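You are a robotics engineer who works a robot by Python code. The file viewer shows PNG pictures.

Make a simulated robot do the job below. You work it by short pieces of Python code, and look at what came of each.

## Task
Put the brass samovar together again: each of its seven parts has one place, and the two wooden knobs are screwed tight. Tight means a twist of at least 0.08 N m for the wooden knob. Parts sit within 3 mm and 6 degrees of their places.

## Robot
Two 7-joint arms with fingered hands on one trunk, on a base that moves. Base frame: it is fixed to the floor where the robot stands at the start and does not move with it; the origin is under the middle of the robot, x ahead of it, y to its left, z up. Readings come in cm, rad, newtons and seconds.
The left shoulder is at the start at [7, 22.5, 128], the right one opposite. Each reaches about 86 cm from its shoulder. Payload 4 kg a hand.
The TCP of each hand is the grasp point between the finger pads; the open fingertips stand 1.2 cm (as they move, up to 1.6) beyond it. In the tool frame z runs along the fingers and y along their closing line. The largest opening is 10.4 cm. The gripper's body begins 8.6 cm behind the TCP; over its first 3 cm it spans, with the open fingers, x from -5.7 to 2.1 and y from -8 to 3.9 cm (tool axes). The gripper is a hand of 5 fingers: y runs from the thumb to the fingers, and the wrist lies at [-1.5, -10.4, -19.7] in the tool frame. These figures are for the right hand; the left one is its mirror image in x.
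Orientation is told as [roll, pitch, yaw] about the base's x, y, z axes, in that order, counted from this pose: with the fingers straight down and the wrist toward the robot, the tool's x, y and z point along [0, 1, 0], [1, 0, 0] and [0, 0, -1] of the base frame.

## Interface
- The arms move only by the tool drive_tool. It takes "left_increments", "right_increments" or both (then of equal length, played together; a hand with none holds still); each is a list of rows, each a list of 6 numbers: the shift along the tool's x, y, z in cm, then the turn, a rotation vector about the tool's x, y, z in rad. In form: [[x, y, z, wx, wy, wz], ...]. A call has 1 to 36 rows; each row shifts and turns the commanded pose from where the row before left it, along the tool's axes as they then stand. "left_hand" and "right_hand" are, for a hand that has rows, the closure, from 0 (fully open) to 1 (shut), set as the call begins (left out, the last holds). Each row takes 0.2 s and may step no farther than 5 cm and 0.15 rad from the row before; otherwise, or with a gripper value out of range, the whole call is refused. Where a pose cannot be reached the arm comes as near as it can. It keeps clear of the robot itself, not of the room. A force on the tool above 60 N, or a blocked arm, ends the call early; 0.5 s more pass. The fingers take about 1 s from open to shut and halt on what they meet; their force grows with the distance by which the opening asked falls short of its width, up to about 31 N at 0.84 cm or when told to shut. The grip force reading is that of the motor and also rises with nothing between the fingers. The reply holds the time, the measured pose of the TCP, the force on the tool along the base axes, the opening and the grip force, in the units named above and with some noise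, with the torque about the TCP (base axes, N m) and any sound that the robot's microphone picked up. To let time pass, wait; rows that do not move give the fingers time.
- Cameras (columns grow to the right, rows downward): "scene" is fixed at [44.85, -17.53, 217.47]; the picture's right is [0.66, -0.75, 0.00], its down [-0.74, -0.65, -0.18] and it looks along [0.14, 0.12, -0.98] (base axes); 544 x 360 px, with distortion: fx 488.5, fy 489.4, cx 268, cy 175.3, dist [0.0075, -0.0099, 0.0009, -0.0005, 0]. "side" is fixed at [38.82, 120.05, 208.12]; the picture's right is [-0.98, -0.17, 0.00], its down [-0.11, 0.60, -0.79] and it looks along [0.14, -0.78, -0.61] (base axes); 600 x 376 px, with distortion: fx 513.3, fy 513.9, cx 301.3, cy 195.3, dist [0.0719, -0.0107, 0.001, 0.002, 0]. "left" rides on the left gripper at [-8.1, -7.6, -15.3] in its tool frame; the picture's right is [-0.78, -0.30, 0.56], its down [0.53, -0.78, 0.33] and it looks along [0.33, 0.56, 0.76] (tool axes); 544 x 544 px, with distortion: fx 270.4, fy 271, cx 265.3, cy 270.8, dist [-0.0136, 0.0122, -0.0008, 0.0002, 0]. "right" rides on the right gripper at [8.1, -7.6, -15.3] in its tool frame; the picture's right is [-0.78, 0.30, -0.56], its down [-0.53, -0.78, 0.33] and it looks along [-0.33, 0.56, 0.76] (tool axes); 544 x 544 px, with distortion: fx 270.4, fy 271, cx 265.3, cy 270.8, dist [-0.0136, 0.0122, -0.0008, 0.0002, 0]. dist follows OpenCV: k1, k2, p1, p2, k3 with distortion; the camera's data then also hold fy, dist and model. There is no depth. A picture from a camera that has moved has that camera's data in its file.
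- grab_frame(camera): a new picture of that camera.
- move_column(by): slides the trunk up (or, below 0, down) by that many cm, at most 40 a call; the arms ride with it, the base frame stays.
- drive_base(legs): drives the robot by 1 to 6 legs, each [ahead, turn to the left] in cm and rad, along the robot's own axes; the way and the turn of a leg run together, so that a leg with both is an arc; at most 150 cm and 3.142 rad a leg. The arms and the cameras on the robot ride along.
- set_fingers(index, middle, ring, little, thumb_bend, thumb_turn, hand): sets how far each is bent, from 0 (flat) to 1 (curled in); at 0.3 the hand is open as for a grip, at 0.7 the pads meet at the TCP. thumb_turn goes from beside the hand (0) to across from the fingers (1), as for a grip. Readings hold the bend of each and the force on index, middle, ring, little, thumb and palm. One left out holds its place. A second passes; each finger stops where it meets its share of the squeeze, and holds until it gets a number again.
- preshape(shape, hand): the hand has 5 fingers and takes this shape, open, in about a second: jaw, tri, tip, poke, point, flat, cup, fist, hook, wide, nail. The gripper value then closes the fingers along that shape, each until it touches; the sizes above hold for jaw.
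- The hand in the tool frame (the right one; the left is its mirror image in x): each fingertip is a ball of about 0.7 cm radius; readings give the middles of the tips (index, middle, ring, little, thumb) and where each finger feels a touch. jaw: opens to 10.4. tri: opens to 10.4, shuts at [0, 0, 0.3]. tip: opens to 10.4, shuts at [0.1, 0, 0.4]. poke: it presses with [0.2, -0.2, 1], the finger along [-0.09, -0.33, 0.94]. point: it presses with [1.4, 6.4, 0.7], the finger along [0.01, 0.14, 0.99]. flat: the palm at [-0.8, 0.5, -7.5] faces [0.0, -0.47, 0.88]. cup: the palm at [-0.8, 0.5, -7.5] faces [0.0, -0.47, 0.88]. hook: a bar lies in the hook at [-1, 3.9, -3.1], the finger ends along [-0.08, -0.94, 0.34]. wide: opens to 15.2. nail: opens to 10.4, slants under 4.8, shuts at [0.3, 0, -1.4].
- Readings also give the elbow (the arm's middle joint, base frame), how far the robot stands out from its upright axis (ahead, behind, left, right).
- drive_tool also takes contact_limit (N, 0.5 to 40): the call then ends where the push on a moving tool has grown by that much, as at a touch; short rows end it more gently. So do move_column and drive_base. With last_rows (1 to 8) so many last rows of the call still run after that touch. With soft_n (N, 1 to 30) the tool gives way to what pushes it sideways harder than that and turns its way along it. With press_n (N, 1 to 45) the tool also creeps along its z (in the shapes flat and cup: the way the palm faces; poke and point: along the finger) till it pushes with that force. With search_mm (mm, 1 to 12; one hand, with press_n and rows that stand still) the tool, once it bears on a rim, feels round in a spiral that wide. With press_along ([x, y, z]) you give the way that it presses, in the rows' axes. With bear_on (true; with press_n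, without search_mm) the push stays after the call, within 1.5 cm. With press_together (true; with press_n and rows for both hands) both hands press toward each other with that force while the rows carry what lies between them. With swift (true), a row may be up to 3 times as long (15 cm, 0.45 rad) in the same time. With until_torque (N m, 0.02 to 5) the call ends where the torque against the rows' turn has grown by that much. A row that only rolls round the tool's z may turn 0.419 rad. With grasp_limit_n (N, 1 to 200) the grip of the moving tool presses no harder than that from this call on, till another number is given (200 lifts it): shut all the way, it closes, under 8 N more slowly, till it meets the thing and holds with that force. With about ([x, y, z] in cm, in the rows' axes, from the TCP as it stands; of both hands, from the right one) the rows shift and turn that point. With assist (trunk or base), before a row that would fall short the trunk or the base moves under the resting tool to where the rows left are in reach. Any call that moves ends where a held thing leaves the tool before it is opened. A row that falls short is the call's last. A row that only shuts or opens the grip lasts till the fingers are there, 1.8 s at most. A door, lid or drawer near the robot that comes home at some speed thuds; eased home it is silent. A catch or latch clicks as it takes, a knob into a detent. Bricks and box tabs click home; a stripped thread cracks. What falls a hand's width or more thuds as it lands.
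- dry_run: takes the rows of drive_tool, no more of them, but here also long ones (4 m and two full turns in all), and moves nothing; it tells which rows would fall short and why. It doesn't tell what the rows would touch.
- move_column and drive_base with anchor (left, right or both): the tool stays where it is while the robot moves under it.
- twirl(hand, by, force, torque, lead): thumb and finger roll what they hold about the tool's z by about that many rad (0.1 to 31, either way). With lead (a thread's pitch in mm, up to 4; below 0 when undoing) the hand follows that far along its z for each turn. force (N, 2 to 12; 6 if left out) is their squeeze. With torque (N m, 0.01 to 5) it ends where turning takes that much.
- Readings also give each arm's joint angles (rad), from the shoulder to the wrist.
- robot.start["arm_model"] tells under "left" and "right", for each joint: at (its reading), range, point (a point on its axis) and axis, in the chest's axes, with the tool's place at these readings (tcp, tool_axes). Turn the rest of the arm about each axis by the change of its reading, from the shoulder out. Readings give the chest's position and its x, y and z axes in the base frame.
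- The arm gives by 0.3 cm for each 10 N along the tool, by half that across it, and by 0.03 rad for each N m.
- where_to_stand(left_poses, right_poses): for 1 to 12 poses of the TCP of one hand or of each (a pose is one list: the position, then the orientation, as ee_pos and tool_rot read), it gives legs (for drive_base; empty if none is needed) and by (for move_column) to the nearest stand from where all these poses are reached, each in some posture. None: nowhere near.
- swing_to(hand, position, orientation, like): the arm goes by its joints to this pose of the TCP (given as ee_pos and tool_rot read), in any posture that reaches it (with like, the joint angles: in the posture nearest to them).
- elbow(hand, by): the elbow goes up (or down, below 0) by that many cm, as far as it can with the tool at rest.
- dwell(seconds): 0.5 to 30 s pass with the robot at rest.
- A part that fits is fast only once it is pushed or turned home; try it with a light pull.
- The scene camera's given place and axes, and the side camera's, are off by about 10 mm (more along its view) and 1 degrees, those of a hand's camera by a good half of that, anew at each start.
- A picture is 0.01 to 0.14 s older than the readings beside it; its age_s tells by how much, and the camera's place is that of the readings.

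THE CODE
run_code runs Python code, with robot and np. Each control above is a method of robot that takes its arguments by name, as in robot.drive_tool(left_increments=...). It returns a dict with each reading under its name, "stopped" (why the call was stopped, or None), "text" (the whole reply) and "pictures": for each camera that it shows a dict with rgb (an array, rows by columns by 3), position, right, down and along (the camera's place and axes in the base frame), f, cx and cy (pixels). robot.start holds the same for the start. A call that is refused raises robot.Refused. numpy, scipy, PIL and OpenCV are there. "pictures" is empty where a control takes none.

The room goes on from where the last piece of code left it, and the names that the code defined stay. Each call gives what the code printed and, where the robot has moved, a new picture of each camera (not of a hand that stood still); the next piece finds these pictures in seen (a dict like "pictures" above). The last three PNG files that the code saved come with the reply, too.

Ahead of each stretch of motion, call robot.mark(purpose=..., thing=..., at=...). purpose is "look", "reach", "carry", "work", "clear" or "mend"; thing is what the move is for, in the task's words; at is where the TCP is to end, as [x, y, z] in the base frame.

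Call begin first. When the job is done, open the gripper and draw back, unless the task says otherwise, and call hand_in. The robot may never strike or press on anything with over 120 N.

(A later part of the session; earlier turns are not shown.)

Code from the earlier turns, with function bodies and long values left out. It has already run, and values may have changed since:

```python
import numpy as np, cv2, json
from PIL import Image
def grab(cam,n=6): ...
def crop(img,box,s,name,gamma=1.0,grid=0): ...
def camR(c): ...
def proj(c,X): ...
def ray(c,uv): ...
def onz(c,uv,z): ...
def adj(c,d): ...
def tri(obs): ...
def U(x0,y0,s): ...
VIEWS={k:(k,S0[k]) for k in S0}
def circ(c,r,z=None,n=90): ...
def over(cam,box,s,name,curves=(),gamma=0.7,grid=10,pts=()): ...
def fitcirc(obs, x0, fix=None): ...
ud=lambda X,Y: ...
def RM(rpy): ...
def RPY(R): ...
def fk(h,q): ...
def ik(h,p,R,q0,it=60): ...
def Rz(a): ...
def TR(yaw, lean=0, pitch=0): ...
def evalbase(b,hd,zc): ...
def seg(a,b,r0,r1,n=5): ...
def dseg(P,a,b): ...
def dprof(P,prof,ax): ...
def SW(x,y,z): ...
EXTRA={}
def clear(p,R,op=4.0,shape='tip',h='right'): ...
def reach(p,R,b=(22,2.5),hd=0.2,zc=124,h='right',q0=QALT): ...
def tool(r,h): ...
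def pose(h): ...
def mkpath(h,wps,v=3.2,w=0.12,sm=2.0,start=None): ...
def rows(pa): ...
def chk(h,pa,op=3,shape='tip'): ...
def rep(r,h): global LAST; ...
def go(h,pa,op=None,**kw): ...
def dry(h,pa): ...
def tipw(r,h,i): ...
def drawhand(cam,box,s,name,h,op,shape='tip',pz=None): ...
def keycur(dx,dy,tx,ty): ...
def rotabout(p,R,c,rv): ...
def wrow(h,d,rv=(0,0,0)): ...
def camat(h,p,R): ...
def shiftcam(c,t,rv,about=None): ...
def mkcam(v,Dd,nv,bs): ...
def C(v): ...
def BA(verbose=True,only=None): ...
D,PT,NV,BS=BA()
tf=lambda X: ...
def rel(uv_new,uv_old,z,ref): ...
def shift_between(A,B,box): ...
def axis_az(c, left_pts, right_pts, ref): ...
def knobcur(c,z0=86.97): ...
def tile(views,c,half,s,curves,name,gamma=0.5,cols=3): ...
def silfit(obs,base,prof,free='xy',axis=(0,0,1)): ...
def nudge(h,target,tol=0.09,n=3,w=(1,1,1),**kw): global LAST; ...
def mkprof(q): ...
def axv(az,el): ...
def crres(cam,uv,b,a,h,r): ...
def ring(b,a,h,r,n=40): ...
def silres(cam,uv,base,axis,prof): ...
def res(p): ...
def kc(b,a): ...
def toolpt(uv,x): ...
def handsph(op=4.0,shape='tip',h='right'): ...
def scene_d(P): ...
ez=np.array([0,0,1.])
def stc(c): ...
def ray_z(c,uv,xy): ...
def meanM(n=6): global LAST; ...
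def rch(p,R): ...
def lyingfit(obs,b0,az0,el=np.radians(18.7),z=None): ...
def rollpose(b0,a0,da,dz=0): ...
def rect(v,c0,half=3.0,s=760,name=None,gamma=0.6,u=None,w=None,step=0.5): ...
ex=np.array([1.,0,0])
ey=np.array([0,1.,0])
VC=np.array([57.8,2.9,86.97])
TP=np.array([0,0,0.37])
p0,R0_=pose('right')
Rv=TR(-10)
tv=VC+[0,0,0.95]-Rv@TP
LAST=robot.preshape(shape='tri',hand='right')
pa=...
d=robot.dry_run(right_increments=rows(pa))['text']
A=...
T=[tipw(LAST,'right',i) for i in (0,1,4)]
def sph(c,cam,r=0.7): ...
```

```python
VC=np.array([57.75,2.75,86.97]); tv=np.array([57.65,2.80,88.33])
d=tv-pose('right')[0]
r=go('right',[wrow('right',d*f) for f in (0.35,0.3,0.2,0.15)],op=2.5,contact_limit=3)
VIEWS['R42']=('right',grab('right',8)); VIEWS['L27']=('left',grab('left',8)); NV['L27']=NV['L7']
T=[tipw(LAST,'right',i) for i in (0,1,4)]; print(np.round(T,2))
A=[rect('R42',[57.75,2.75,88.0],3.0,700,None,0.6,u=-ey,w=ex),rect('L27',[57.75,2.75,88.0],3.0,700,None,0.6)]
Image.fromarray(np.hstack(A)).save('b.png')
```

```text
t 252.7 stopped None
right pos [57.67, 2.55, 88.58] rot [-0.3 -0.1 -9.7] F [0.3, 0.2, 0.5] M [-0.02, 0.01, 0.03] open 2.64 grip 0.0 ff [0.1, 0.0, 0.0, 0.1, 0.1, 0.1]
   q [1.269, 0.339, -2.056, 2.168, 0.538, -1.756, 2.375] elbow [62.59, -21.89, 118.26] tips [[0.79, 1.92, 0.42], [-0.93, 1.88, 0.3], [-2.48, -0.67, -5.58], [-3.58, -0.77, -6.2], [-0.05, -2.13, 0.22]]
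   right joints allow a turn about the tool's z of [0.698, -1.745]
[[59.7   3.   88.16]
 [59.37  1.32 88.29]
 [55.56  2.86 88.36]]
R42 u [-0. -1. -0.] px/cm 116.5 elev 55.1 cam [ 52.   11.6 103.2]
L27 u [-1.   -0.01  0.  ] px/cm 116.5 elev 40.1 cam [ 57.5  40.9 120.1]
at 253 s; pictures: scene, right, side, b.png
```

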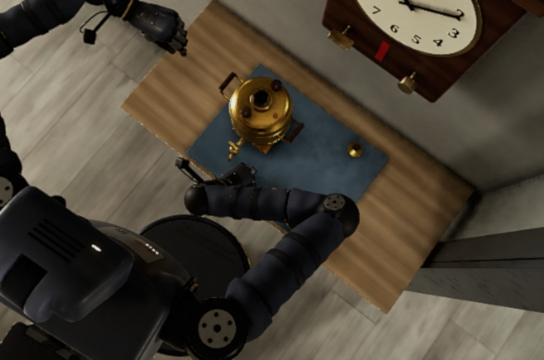

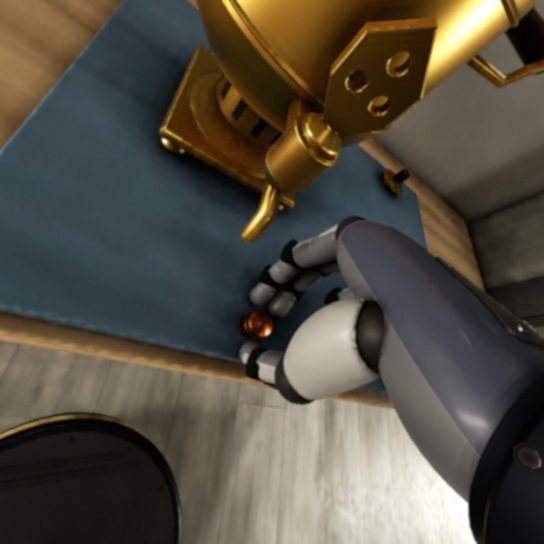

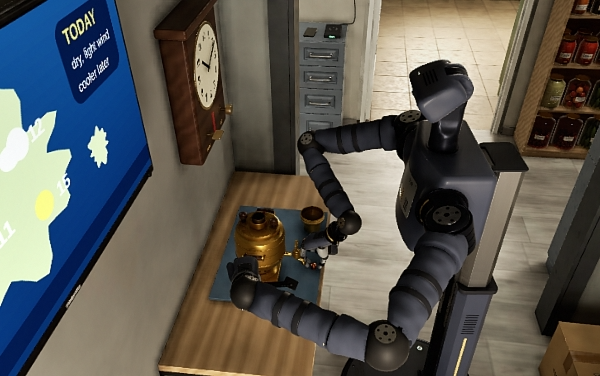

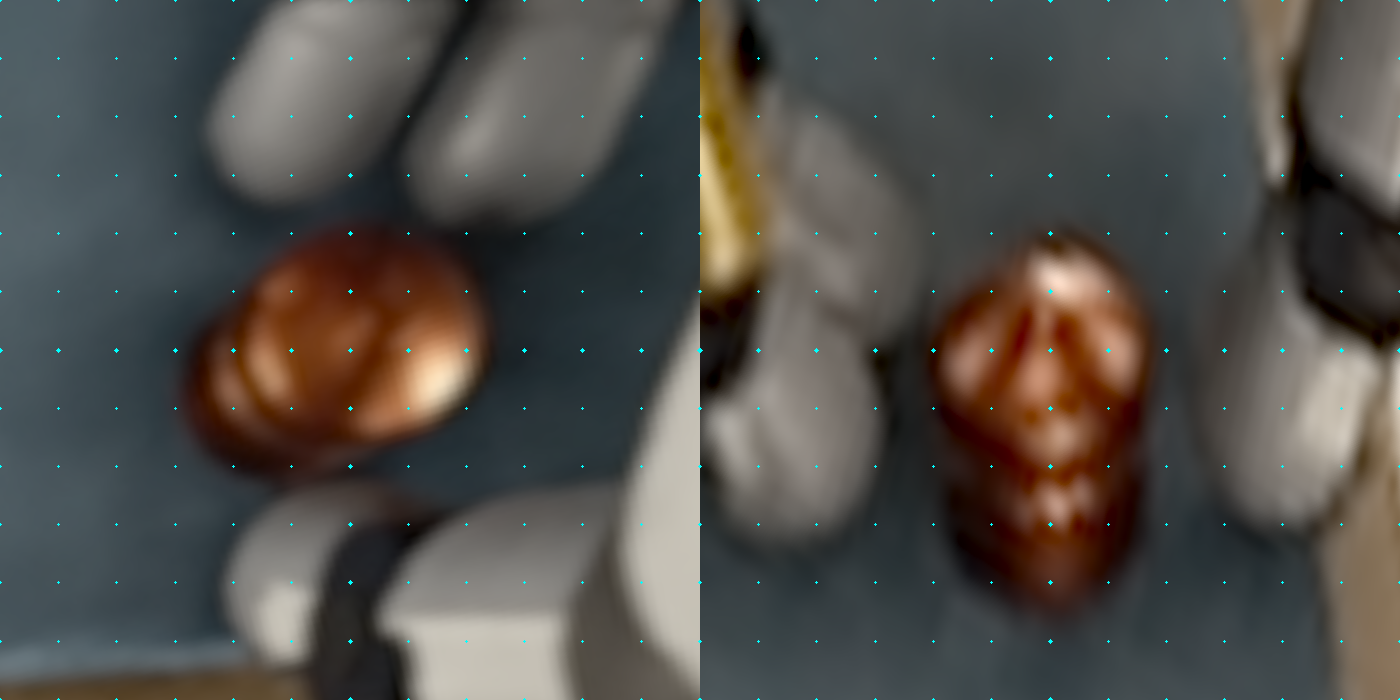

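```python
tv=np.array([57.68,2.78,88.33])
r=go('right',[wrow('right',tv-pose('right')[0])],contact_limit=3)
e=tv-pose('right')[0]; print(e.round(2))
if np.abs(e[:2]).max()<0.2 and abs(e[2])<0.2:
    r=go('right',[[0]*6],op=0,grasp_limit_n=4)
    VIEWS['R43']=('right',grab('right',8)); VIEWS['L28']=('left',grab('left',8)); NV['L28']=NV['L7']
    T=[tipw(LAST,'right',i) for i in (0,1,4)]; print(np.round(T,2))
    A=[rect('R43',[57.75,2.75,88.0],3.0,700,None,0.6,u=-ey,w=ex),rect('L28',[57.75,2.75,88.0],3.0,700,None,0.6)]
    Image.fromarray(np.hstack(A)).save('b.png')
```

```text
t 253.7 stopped stopped in row 1 (right hand): the force on the tool changed by as much as was asked; the commanded pose now lies on the row's line, as far along as the tool got
right pos [57.62, 2.85, 88.39] rot [-0.3  0.1 -9.7] F [-0.5, -0.2, 0.6] M [0.04, -0.01, 0.02] open 2.67 grip 0.0 ff [0.0, 0.0, 0.0, 0.0, 0.9, 0.0]
   q [1.265, 0.337, -2.054, 2.164, 0.538, -1.758, 2.375] elbow [62.83, -21.54, 117.82] tips [[0.79, 1.92, 0.42], [-0.93, 1.88, 0.3], [-2.48, -0.67, -5.58], [-3.58, -0.77, -6.2], [-0.05, -2.13, 0.22]]
   right_touch [None, None, None, None, [0.34, -2.41, 1.21]]
   right joints allow a turn about the tool's z of [0.698, -1.745]
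   stopped in row 1 (right hand) the force on the tool changed by as much as was asked; the commanded pose now lies on the row's line, as far along as the tool got
[ 0.06 -0.07 -0.06]
t 254.3 stopped None
right pos [57.58, 2.86, 88.44] rot [-0.3  0.1 -9.7] F [-0.1, -0.4, 2.5] M [0.01, 0.02, 0.0] open 1.44 grip 0.0 ff [0.5, 0.0, 0.1, 0.0, 2.4, 0.1]
   q [1.265, 0.337, -2.054, 2.164, 0.538, -1.758, 2.375] elbow [62.83, -21.54, 117.82] tips [[0.87, 1.35, 0.37], [-0.84, 1.31, 0.41], [-2.48, -0.67, -5.58], [-3.58, -0.77, -6.2], [0.09, -1.68, 0.31]]
   left_mean force [0.12, 0.22, 0.19]
   right_mean force [-1.07, 0.37, 1.63]
   right_touch [[0.67, 0.7, 0.42], None, None, None, [0.24, -1.87, 1.14]]
   right joints allow a turn about the tool's z of [0.698, -1.745]
[[59.06  3.49 88.06]
 [58.73  1.81 88.03]
 [55.94  3.23 88.13]]
R43 u [-0. -1. -0.] px/cm 116.5 elev 54.8 cam [ 51.9  11.7 103.2]
L28 u [-1.   -0.01  0.  ] px/cm 116.5 elev 40.0 cam [ 57.5  40.9 120.1]
at 254 s; pictures: scene, right, side, b.png
```

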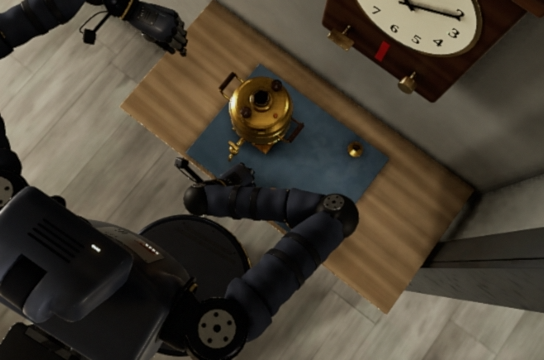

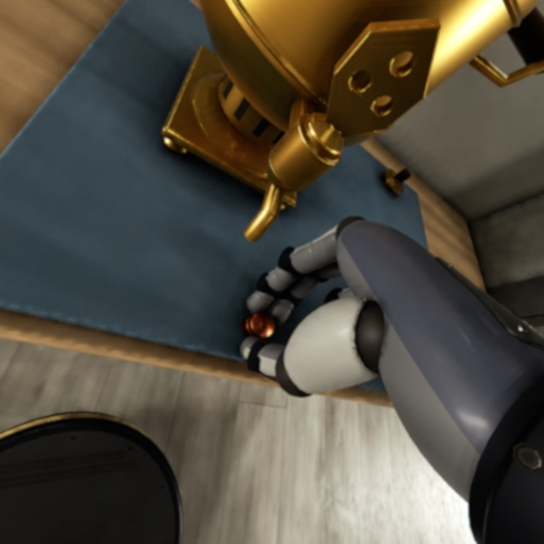

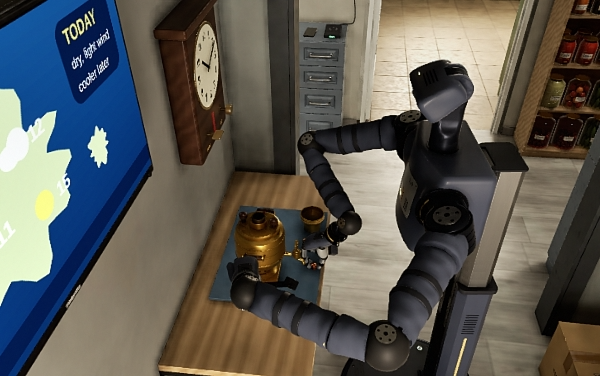

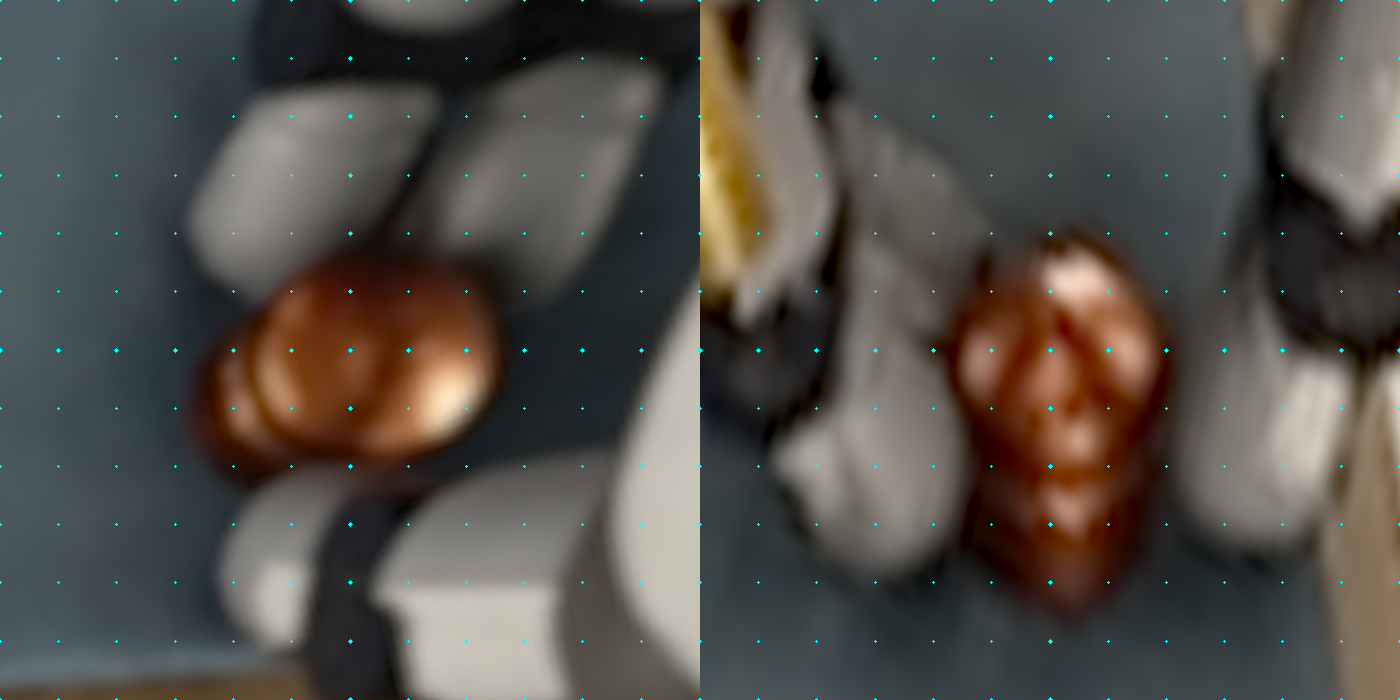

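```python
r=go('right',[wrow('right',[0.05,-0.05,0.2]),[0]*6,[0]*6],op=0,grasp_limit_n=5)
VIEWS['R44']=('right',grab('right',8)); VIEWS['L29']=('left',grab('left',8)); NV['L29']=NV['L7']
T=[tipw(LAST,'right',i) for i in (0,1,4)]; print(np.round(T,2))
A=[rect('R44',[57.75,2.75,88.0],3.0,700,None,0.6,u=-ey,w=ex),rect('L29',[57.75,2.75,88.0],3.0,700,None,0.6)]
Image.fromarray(np.hstack(A)).save('b.png')
```

```text
t 255.4 stopped None
right pos [57.69, 2.69, 88.57] rot [-0.3  0.  -9.6] F [0.2, -0.3, 0.5] M [0.01, -0.04, -0.02] open 0.8 grip 3.8 ff [3.1, 1.2, 0.0, 0.0, 3.7, 0.0]
   q [1.269, 0.34, -2.053, 2.168, 0.539, -1.759, 2.374] elbow [62.65, -22.17, 118.16] tips [[0.95, 1.23, 0.47], [-0.93, 0.82, 0.27], [-2.51, -0.7, -5.99], [-3.6, -0.81, -6.58], [-0.12, -1.4, 0.27]]
   left_mean force [0.11, -0.11, 0.21]
   right_mean force [-0.25, 0.42, -0.27]
   right_touch [[0.74, 0.86, 0.37], [-0.37, 0.4, 0.34], None, None, [0.1, -0.84, 0.27]]
   right joints allow a turn about the tool's z of [0.698, -1.745]
[[59.06  3.42 88.09]
 [58.34  1.63 88.31]
 [56.29  2.8  88.3 ]]
R44 u [-0. -1. -0.] px/cm 116.5 elev 55.4 cam [ 51.9  11.6 103.3]
L29 u [-1.   -0.01  0.  ] px/cm 116.5 elev 40.0 cam [ 57.5  40.9 120.1]
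at 255 s; pictures: scene, right, side, b.png
```

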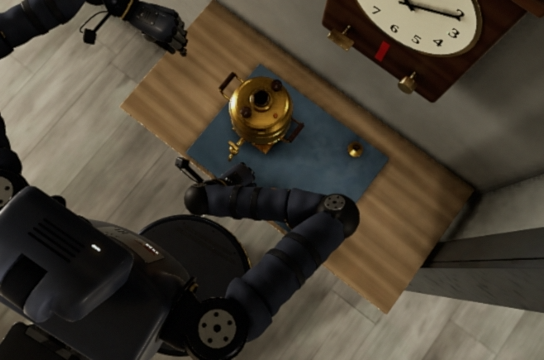

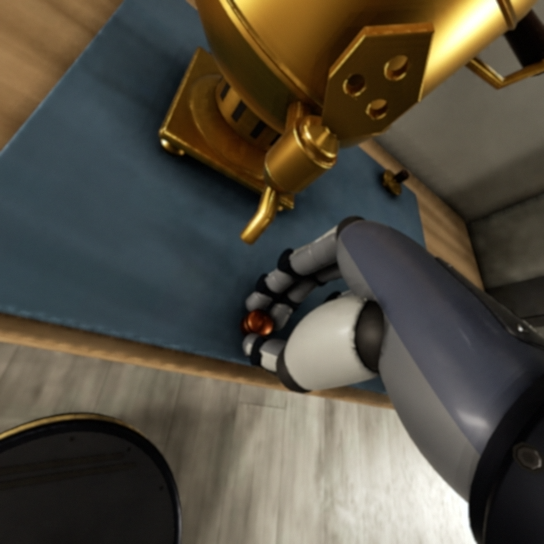

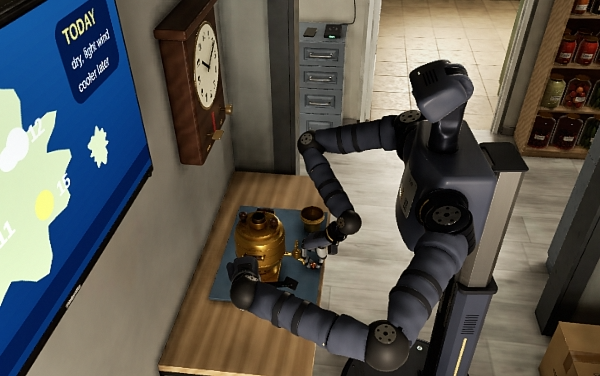

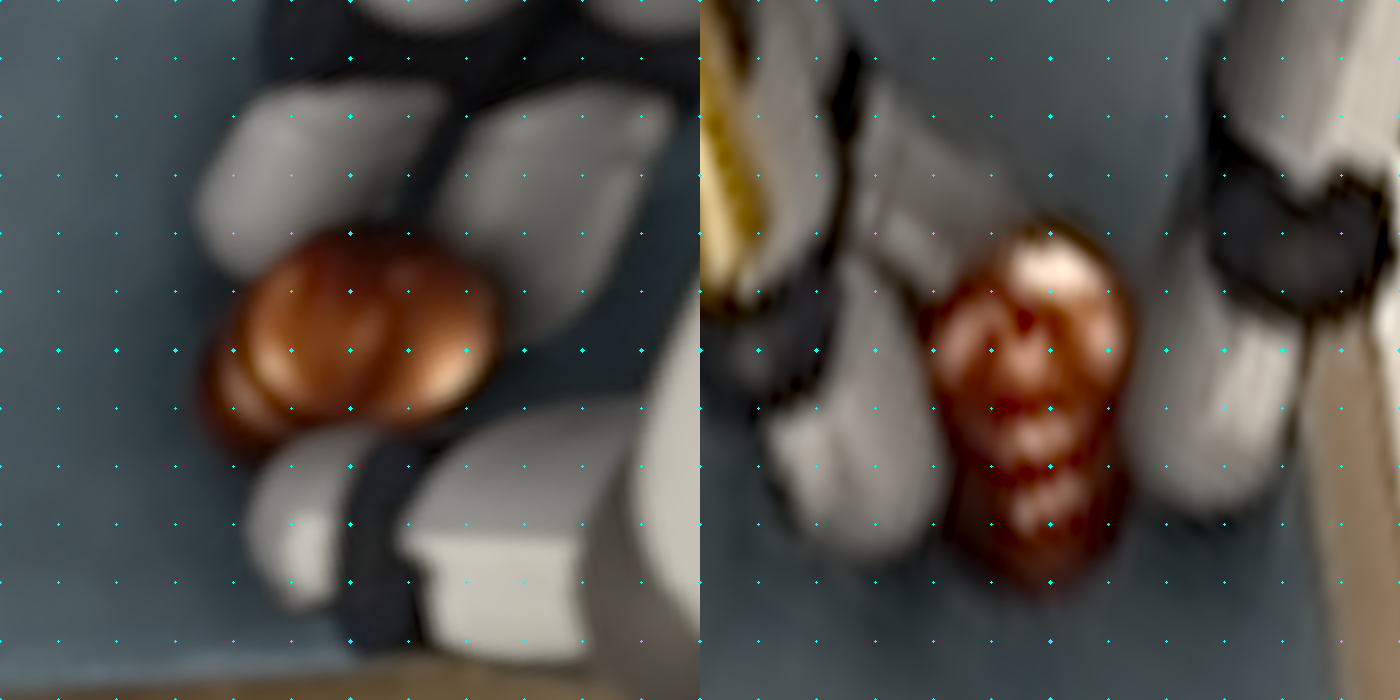

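```python
stV=LAST
VIEWS['sc10']=('scene',grab('scene',10))
A=[rect(v,[73.7,3.3,108.6],1.8,380,None,0.7,u=-ey,w=ex) for v in ['R37','R39','R40','sc10']]
B=[rect('sc10',[73.55,8.0,110.8],3.0,380,None,0.8,u=-ey,w=ex),rect('sc10',[68.75,8.2,110.2],1.8,380,None,0.8,u=-ey,w=ex),rect('sc10',[78.35,8.0,110.2],1.8,380,None,0.8,u=-ey,w=ex),rect('R40',[73.7,3.3,108.3],1.8,380,None,0.7)]
Image.fromarray(np.vstack([np.hstack(A),np.hstack(B)])).save('b.png')
tile(['L29'],[73.5,8,108.5],8,900,[ring(np.array([73.7,3.3,107.9]),ez,0.75,0.5),ring(np.array([73.7,3.3,107.9]),ez,1.5,0.87),ring(np.array([73.7,3.3,107.9]),ez,2.5,0.87)],'c.png',gamma=0.6,cols=1)
```

```text
R37 u [-0. -1. -0.] px/cm 105.3 elev 66.5 cam [ 65.5   0.9 128.3]
R39 u [-0. -1. -0.] px/cm 105.3 elev 54.8 cam [ 62.6  -0.3 125.1]
R40 u [-0. -1. -0.] px/cm 105.3 elev 50.8 cam [ 60.5   1.8 124.9]
sc10 u [-0. -1. -0.] px/cm 105.3 elev 71.9 cam [ 45.4 -18.2 217.3]
sc10 u [-0. -1. -0.] px/cm 63.2 elev 70.1 cam [ 45.4 -18.2 217.3]
sc10 u [-0. -1. -0.] px/cm 105.3 elev 71.7 cam [ 45.4 -18.2 217.3]
sc10 u [-0. -1. -0.] px/cm 105.3 elev 68.5 cam [ 45.4 -18.2 217.3]
R40 u [ 0.12 -0.99  0.  ] px/cm 105.3 elev 51.3 cam [ 60.5   1.8 124.9]
at 255 s; pictures: b.png, c.png
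```

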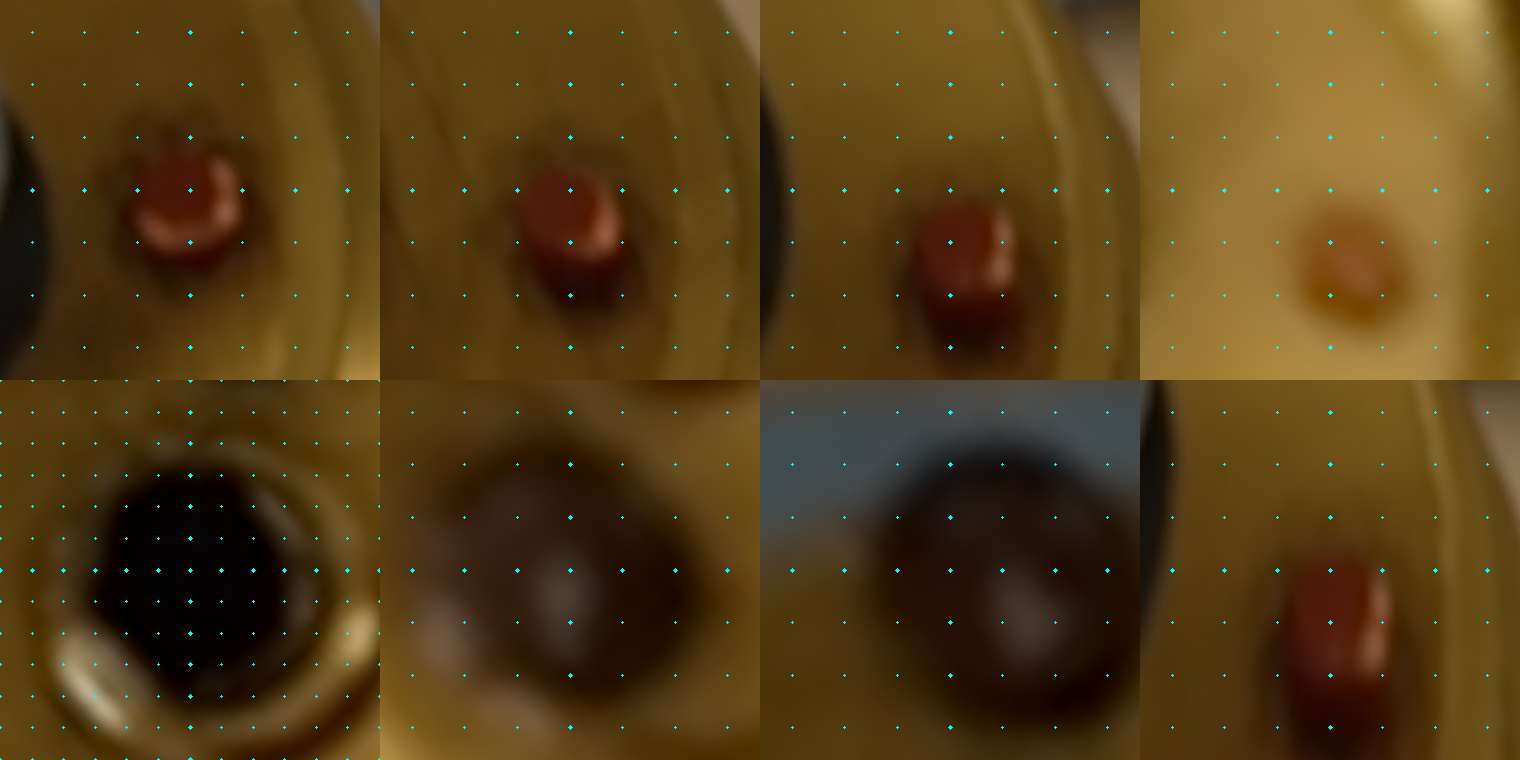

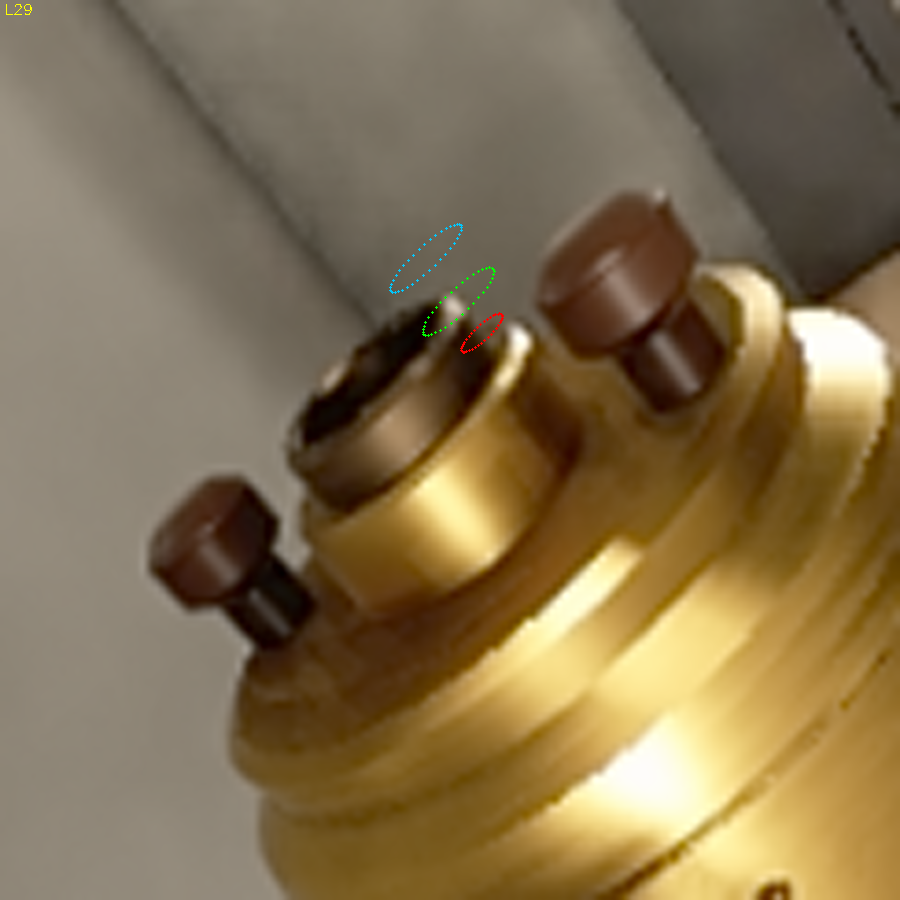

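```python
EXTRA['knobA']=lambda P: np.maximum(np.hypot(P[:,0]-68.85,P[:,1]-8.35)-1.3,P[:,2]-110.9)
EXTRA['knobB']=lambda P: np.maximum(np.hypot(P[:,0]-78.3,P[:,1]-7.6)-1.3,P[:,2]-110.9)
EXTRA.pop('vent',None)
CP=np.array([73.12,3.2,108.6]); VIN=np.array([0.22,0.0,1.4])
Rp=TR(5); hv=CP+[0,0,1.7]-Rp@VIN
p0,R0_=pose('right')
pa=mkpath('right',[(p0+[0,0,1.5],None,0.7),(np.array([57.5,1.3,96.0]),TR(-8)),(np.array([60.0,0.6,107.5]),TR(0)),(np.array([66.0,1.2,113.0]),TR(4)),(hv+[-1.2,-0.3,1.0],Rp),(hv,Rp,1.0)],v=2.2,w=0.1,sm=2.5)
chk('right',pa[2:],1.7,'tri'); print(clear(CP+[0,0,-0.7]-Rp@VIN,Rp,1.7,'tri'))
d=robot.dry_run(right_increments=rows(pa))['text']; print(d)
cs=[clear(p,R,1.7,'tri') for p,R in pa[2:]]
if 'every row is in reach' in d and min(min(c['body'],c['key'],c['tap'],c['handle'],c['knobA']) for c in cs)>1.3:
    robot.mark(purpose="carry",thing="copper vent cap",at=[73.1,3.0,109.3])
    r=go('right',pa); print(hv)
    VIEWS['R45']=('right',grab('right',8)); VIEWS['L30']=('left',grab('left',8)); NV['L30']=NV['L7']
    p,R=pose('right'); vb=p+R@VIN; print(vb)
    tile(['R45','L30'],vb,3.5,760,[ring(vb,ez,0,0.85),ring(vb,ez,1.3,0.87),ring(CP,ez,0,0.5),ring(CP,ez,-0.7,0.5)],'b.png',gamma=0.6,cols=2)
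```

```text
19 rows; clearance {'body': 1.5, 'handle': 7.1, 'tap': 1.5, 'wall': 17.6, 'clock': 12.3, 'door': 41.5, 'table': 1.1, 'crown': 9.2, 'cap': 26.1, 'key': 1.9, 'knobB': 2.0, 'stand': 4.6, 'knobA': 3.5}
{'body': 0.3, 'handle': 5.2, 'tap': 13.4, 'wall': 17.6, 'clock': 14.1, 'door': 43.1, 'table': 21.2, 'crown': 22.4, 'cap': 26.5, 'key': 10.6, 'knobB': 1.6, 'stand': 22.3, 'knobA': 3.1}
every row is in reach
right fingertips at the last pose, as now bent (base frame): [[74.4, 3.9, 111.2], [74.0, 2.1, 111.4], [72.7, 0.3, 117.7], [72.7, -0.8, 118.3], [71.8, 2.7, 111.4]]
t 260.1 stopped None
right pos [73.27, 2.83, 111.7] rot [0.3 0.  4.5] F [-0.2, 0.8, -0.1] M [0.02, -0.03, -0.04] open 0.87 grip 4.9 ff [4.3, 0.9, 0.0, 0.1, 4.8, 0.0]
   q [1.745, 0.621, -1.677, 2.04, 1.047, -1.487, 1.58] elbow [61.74, -30.51, 133.38] tips [[0.84, 1.23, 0.43], [-0.83, 0.81, 0.45], [-2.51, -0.58, -6.34], [-3.73, -0.62, -6.96], [0.08, -1.42, 0.25]]
   right_touch [[0.75, 0.83, 0.4], [-0.45, 0.49, 0.35], None, None, [0.26, -0.84, 0.35]]
   right joints allow a turn about the tool's z of [2.094, -4.014]
[ 73.13917426   2.98083717 111.7       ]
[ 73.25208587   3.05628924 110.3011175 ]
at 260 s; pictures: scene, right, side, b.png
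```

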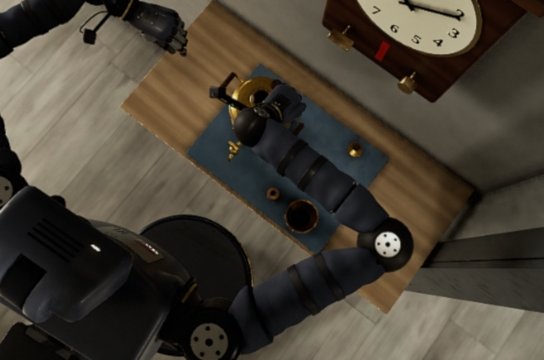

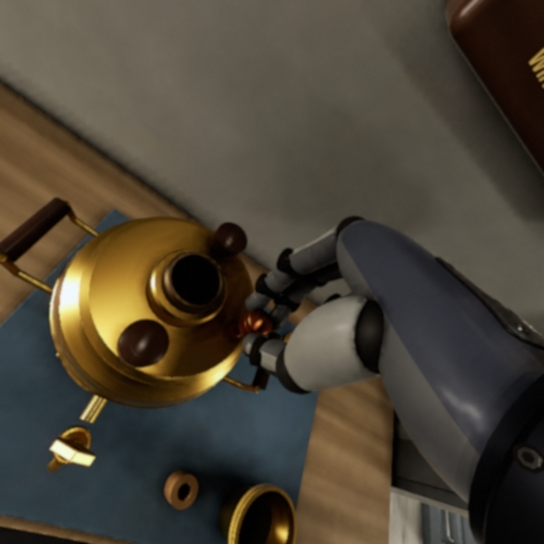

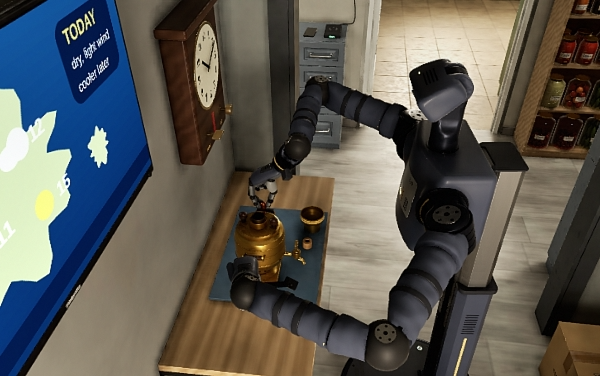

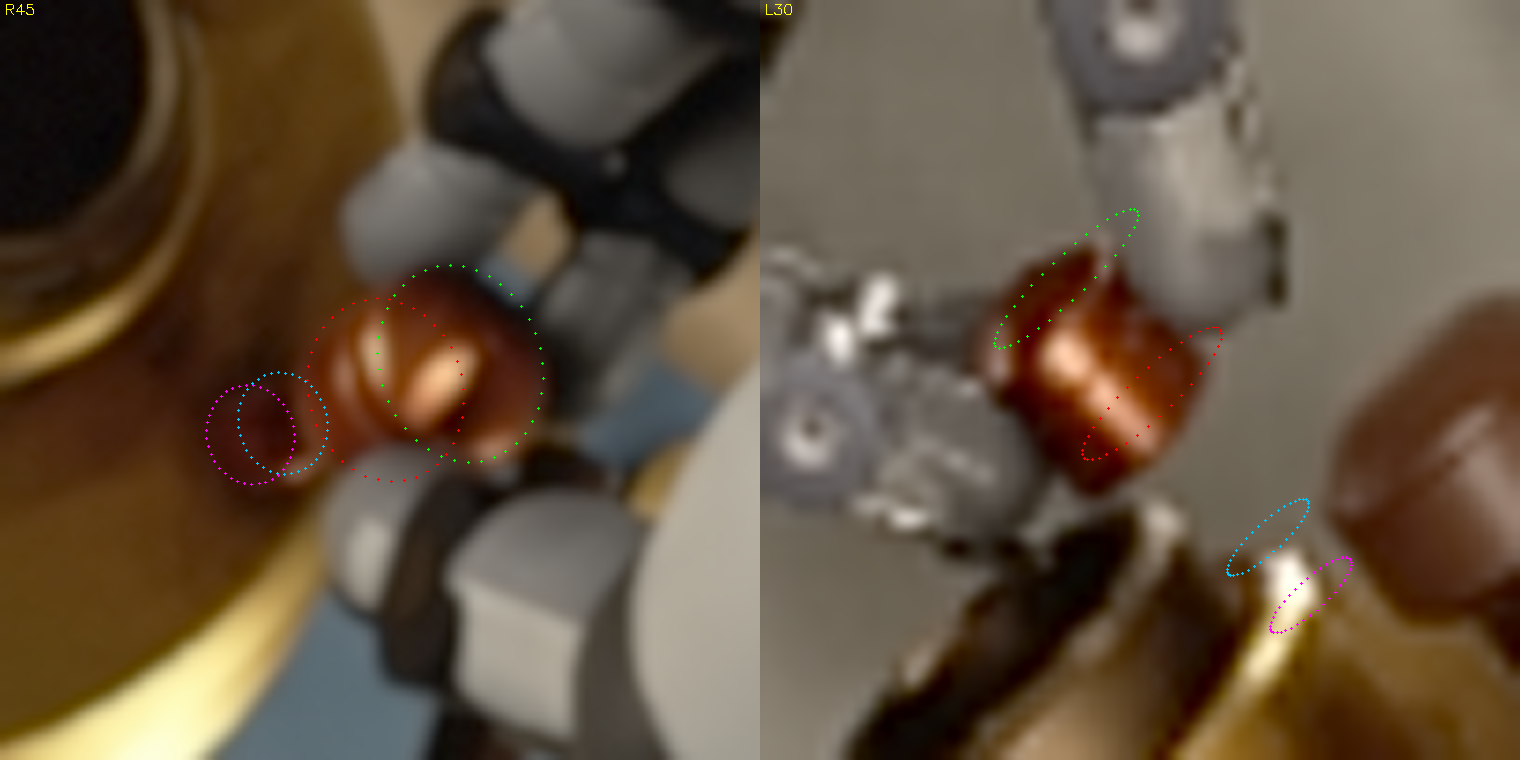

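```python
A=[rect('R45',[73.12,3.2,108.6],2.0,500,None,0.45,u=-ey,w=ex),rect('R45',[73.12,3.2,110.3],2.0,500,None,0.5,u=-ey,w=ex),rect('R45',[73.12,3.2,111.6],2.0,500,None,0.5,u=-ey,w=ex)]
B=[rect('R45',[73.12,3.2,109.8],3.0,500,None,0.45),rect('L30',[73.12,3.2,110.5],2.0,500,None,0.6),rect('L30',[73.55,8.0,110.0],4.0,500,None,0.6)]
Image.fromarray(np.vstack([np.hstack(A),np.hstack(B)])).save('b.png')
rect('R45',[73.55,8.0,110.8],4.0,800,'c.png',0.6,u=-ey,w=ex);
```

```text
R45 u [-0. -1. -0.] px/cm 124.8 elev 60.4 cam [ 65.5   9.9 126.5]
R45 u [-0. -1. -0.] px/cm 124.8 elev 57.8 cam [ 65.5   9.9 126.5]
R45 u [-0. -1. -0.] px/cm 124.8 elev 55.6 cam [ 65.5   9.9 126.5]
R45 u [-0.66 -0.75  0.  ] px/cm 83.2 elev 58.6 cam [ 65.5   9.9 126.5]
L30 u [-0.92 -0.38  0.  ] px/cm 124.8 elev 13.2 cam [ 57.5  40.9 120.1]
L30 u [-0.9  -0.44  0.  ] px/cm 62.4 elev 15.4 cam [ 57.5  40.9 120.1]
R45 u [-0. -1. -0.] px/cm 99.9 elev 62.1 cam [ 65.5   9.9 126.5]
at 260 s; pictures: b.png, c.png
```

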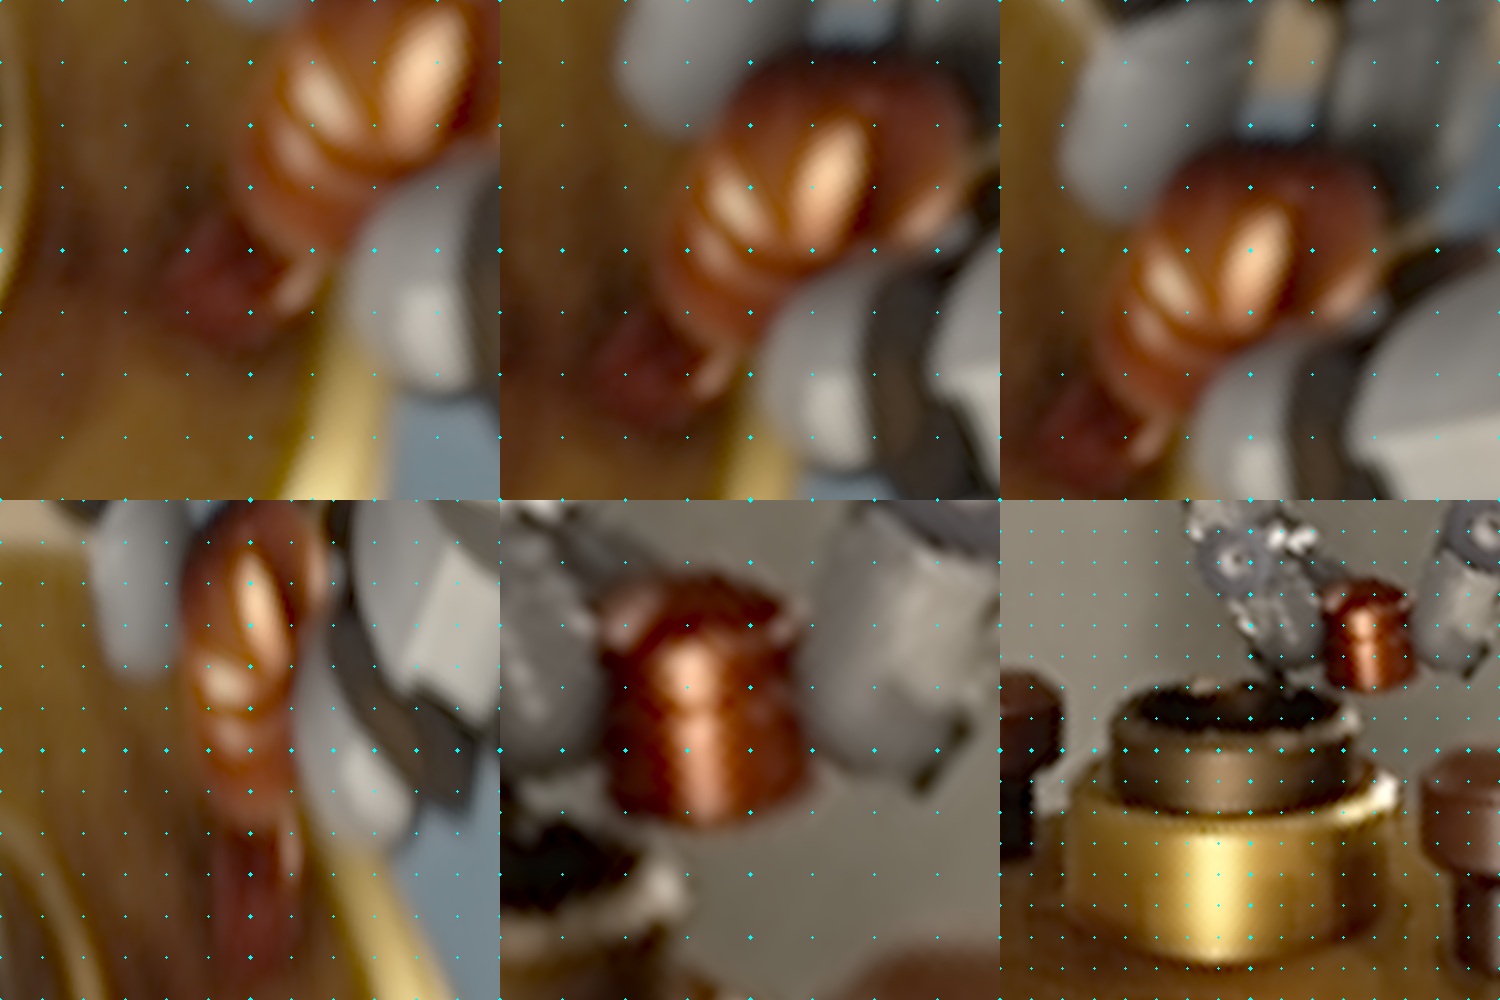

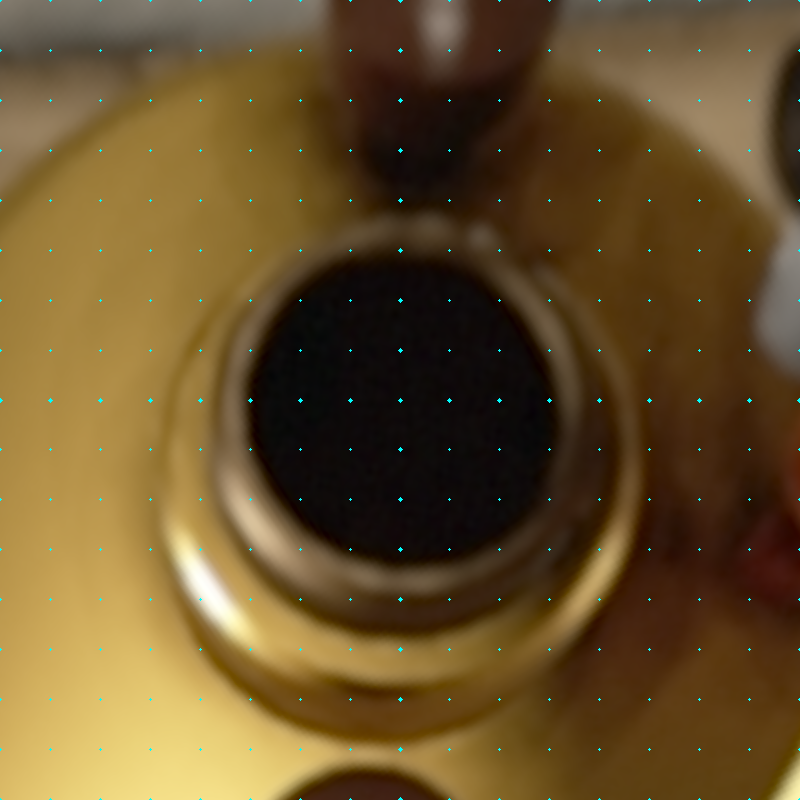

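```python
p0=pose('right')[0]; tgt=np.array([p0[0]-0.05,p0[1]+0.02])
r=go('right',[wrow('right',[-0.02,0.01,-0.5]),wrow('right',[-0.02,0.01,-0.5]),wrow('right',[-0.01,0,-0.3])])
e=tgt-pose('right')[0][:2]; print('xy err',e.round(2))
rw=[wrow('right',[e[0]*0.8,e[1]*0.8,-0.12])]+[wrow('right',[0,0,-0.15])]*9
r=go('right',rw,contact_limit=2.5)
VIEWS['R46']=('right',grab('right',8)); VIEWS['L31']=('left',grab('left',8)); NV['L31']=NV['L7']
p,R=pose('right'); vb=p+R@VIN; print(vb)
A=[rect('R46',[73.12,3.1,108.6],2.5,700,None,0.45,u=-ey,w=ex),rect('L31',[73.12,3.1,109.5],2.5,700,None,0.6)]
Image.fromarray(np.hstack(A)).save('b.png')
```

```text
t 261.0 stopped None
right pos [73.31, 2.97, 110.28] rot [0.3 0.  4.5] F [0.6, -0.2, 0.3] M [-0.01, -0.03, -0.01] open 0.86 grip 4.4 ff [4.3, 0.8, 0.0, 0.0, 4.8, 0.0]
   q [1.719, 0.618, -1.689, 2.044, 1.014, -1.477, 1.595] elbow [62.5, -30.44, 132.36] tips [[0.84, 1.23, 0.43], [-0.83, 0.81, 0.45], [-2.51, -0.58, -6.34], [-3.73, -0.62, -6.96], [0.08, -1.42, 0.25]]
   right_touch [[0.78, 0.75, 0.35], [-0.4, 0.43, 0.45], None, None, [0.17, -0.84, 0.33]]
   right joints allow a turn about the tool's z of [1.745, -4.014]
xy err [-0.09 -0.12]
t 262.9 stopped stopped in row 7 (right hand): the force on the tool changed by as much as was asked; the commanded pose now lies on the row's line, as far along as the tool got
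right pos [73.02, 2.9, 109.79] rot [0.3 0.  4.5] F [0.0, 0.1, 0.3] M [0.01, 0.02, 0.05] open 0.87 grip 4.9 ff [4.7, 0.9, 0.0, 0.0, 4.6, 0.1]
   q [1.707, 0.621, -1.695, 2.051, 0.998, -1.475, 1.602] elbow [62.2, -30.72, 131.64] tips [[0.84, 1.23, 0.43], [-0.83, 0.81, 0.45], [-2.51, -0.58, -6.34], [-3.73, -0.62, -6.96], [0.08, -1.42, 0.25]]
   right_touch [[0.73, 0.84, 0.43], [-0.24, 0.49, 0.4], None, None, [0.23, -0.88, 0.33]]
   right joints allow a turn about the tool's z of [1.745, -4.014]
   stopped in row 7 (right hand) the force on the tool changed by as much as was asked; the commanded pose now lies on the row's line, as far along as the tool got
[ 73.00208587   3.12628924 108.3911175 ]
R46 u [-0. -1. -0.] px/cm 139.8 elev 57.0 cam [ 65.3   9.9 124.6]
L31 u [-0.92 -0.38  0.  ] px/cm 139.8 elev 14.5 cam [ 57.5  40.9 120.1]
at 263 s; pictures: scene, right, side, b.png
```

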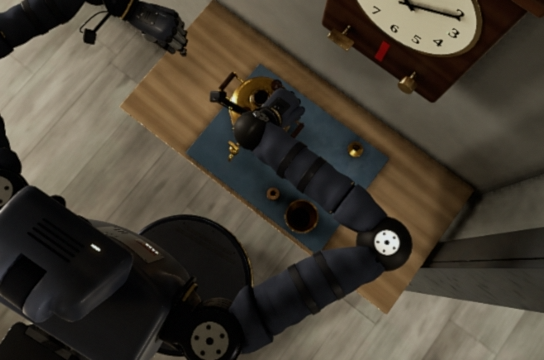

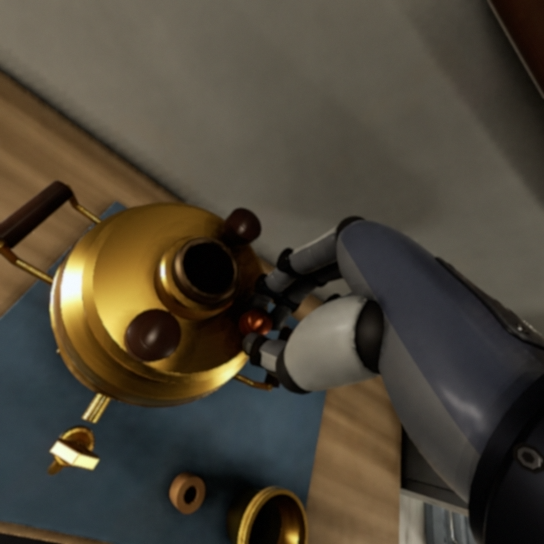

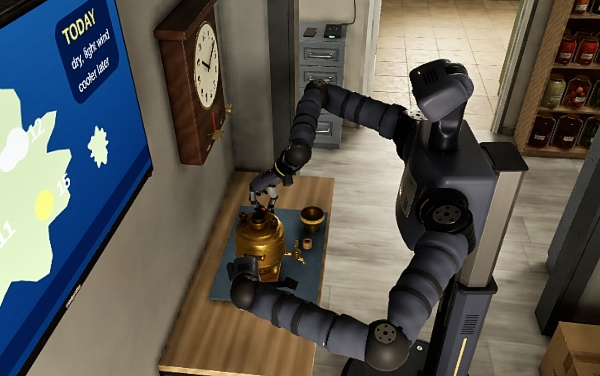

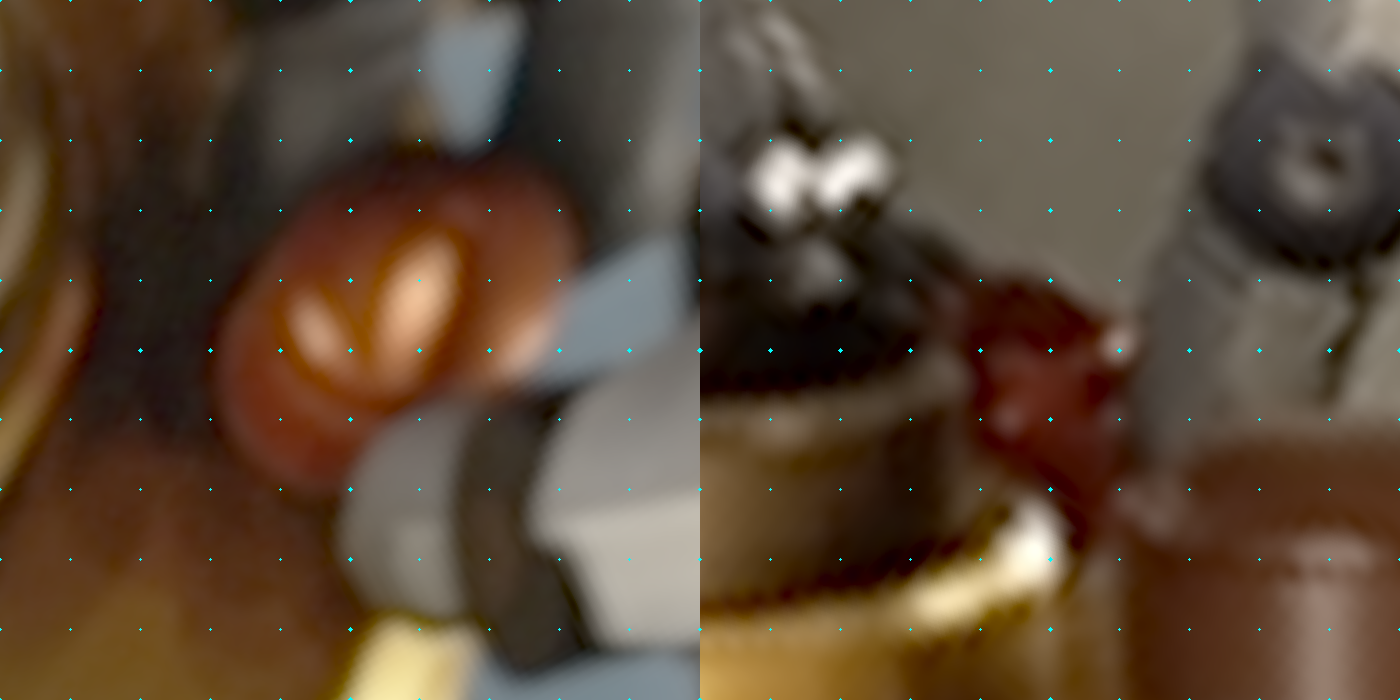

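```python
tg=np.array([73.2,2.86,109.8])
r=go('right',[wrow('right',[0.16,-0.02,0.02])])
e=tg-pose('right')[0]; print(e.round(2))
rw=[wrow('right',[np.clip(e[0],-0.1,0.1)*0.6,np.clip(e[1],-0.1,0.1)*0.6,-0.1])]+[wrow('right',[0,0,-0.1])]*7
r=go('right',rw,contact_limit=3)
VIEWS['R47']=('right',grab('right',8)); VIEWS['L32']=('left',grab('left',8)); NV['L32']=NV['L7']
p,R=pose('right'); vb=p+R@VIN; print(vb)
A=[rect('R47',[73.12,3.1,108.6],2.5,700,None,0.45,u=-ey,w=ex),rect('L32',[73.12,3.1,109.5],2.5,700,None,0.6)]
Image.fromarray(np.hstack(A)).save('b.png')
```

```text
t 263.2 stopped None
right pos [73.26, 2.81, 109.77] rot [0.3 0.  4.5] F [-0.2, 0.0, -0.6] M [0.02, 0.01, 0.04] open 0.87 grip 4.9 ff [4.6, 0.7, 0.1, 0.0, 4.8, 0.0]
   q [1.707, 0.623, -1.695, 2.049, 0.998, -1.473, 1.6] elbow [62.19, -30.81, 132.11] tips [[0.84, 1.23, 0.43], [-0.83, 0.81, 0.45], [-2.51, -0.58, -6.34], [-3.73, -0.62, -6.96], [0.08, -1.42, 0.25]]
   right_touch [[0.86, 0.82, 0.39], [-0.3, 0.53, 0.42], None, None, [0.13, -0.75, 0.35]]
   right joints allow a turn about the tool's z of [1.745, -4.014]
[-0.06  0.05  0.03]
t 265.2 stopped None
right pos [73.29, 2.95, 109.08] rot [ 0.3 -0.1  4.5] F [0.3, 0.1, 1.6] M [0.04, -0.01, 0.0] open 0.87 grip 5.0 ff [4.2, 0.8, 0.1, 0.1, 5.0, 0.1]
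   q [1.695, 0.62, -1.702, 2.046, 0.983, -1.468, 1.606] elbow [62.35, -30.69, 131.82] tips [[0.84, 1.23, 0.43], [-0.92, 0.79, 0.27], [-2.51, -0.58, -6.34], [-3.73, -0.62, -6.96], [0.08, -1.42, 0.25]]
   right_touch [[0.85, 0.69, 0.4], [-0.4, 0.56, 0.42], None, None, [0.2, -0.95, 0.22]]
   right joints allow a turn about the tool's z of [1.745, -4.014]
[ 73.27348039   3.17639964 107.68111819]
R47 u [-0. -1. -0.] px/cm 139.8 elev 56.1 cam [ 65.5  10.  124. ]
L32 u [-0.92 -0.38  0.  ] px/cm 139.8 elev 14.5 cam [ 57.5  40.9 120.1]
at 265 s; pictures: scene, right, side, b.png
```

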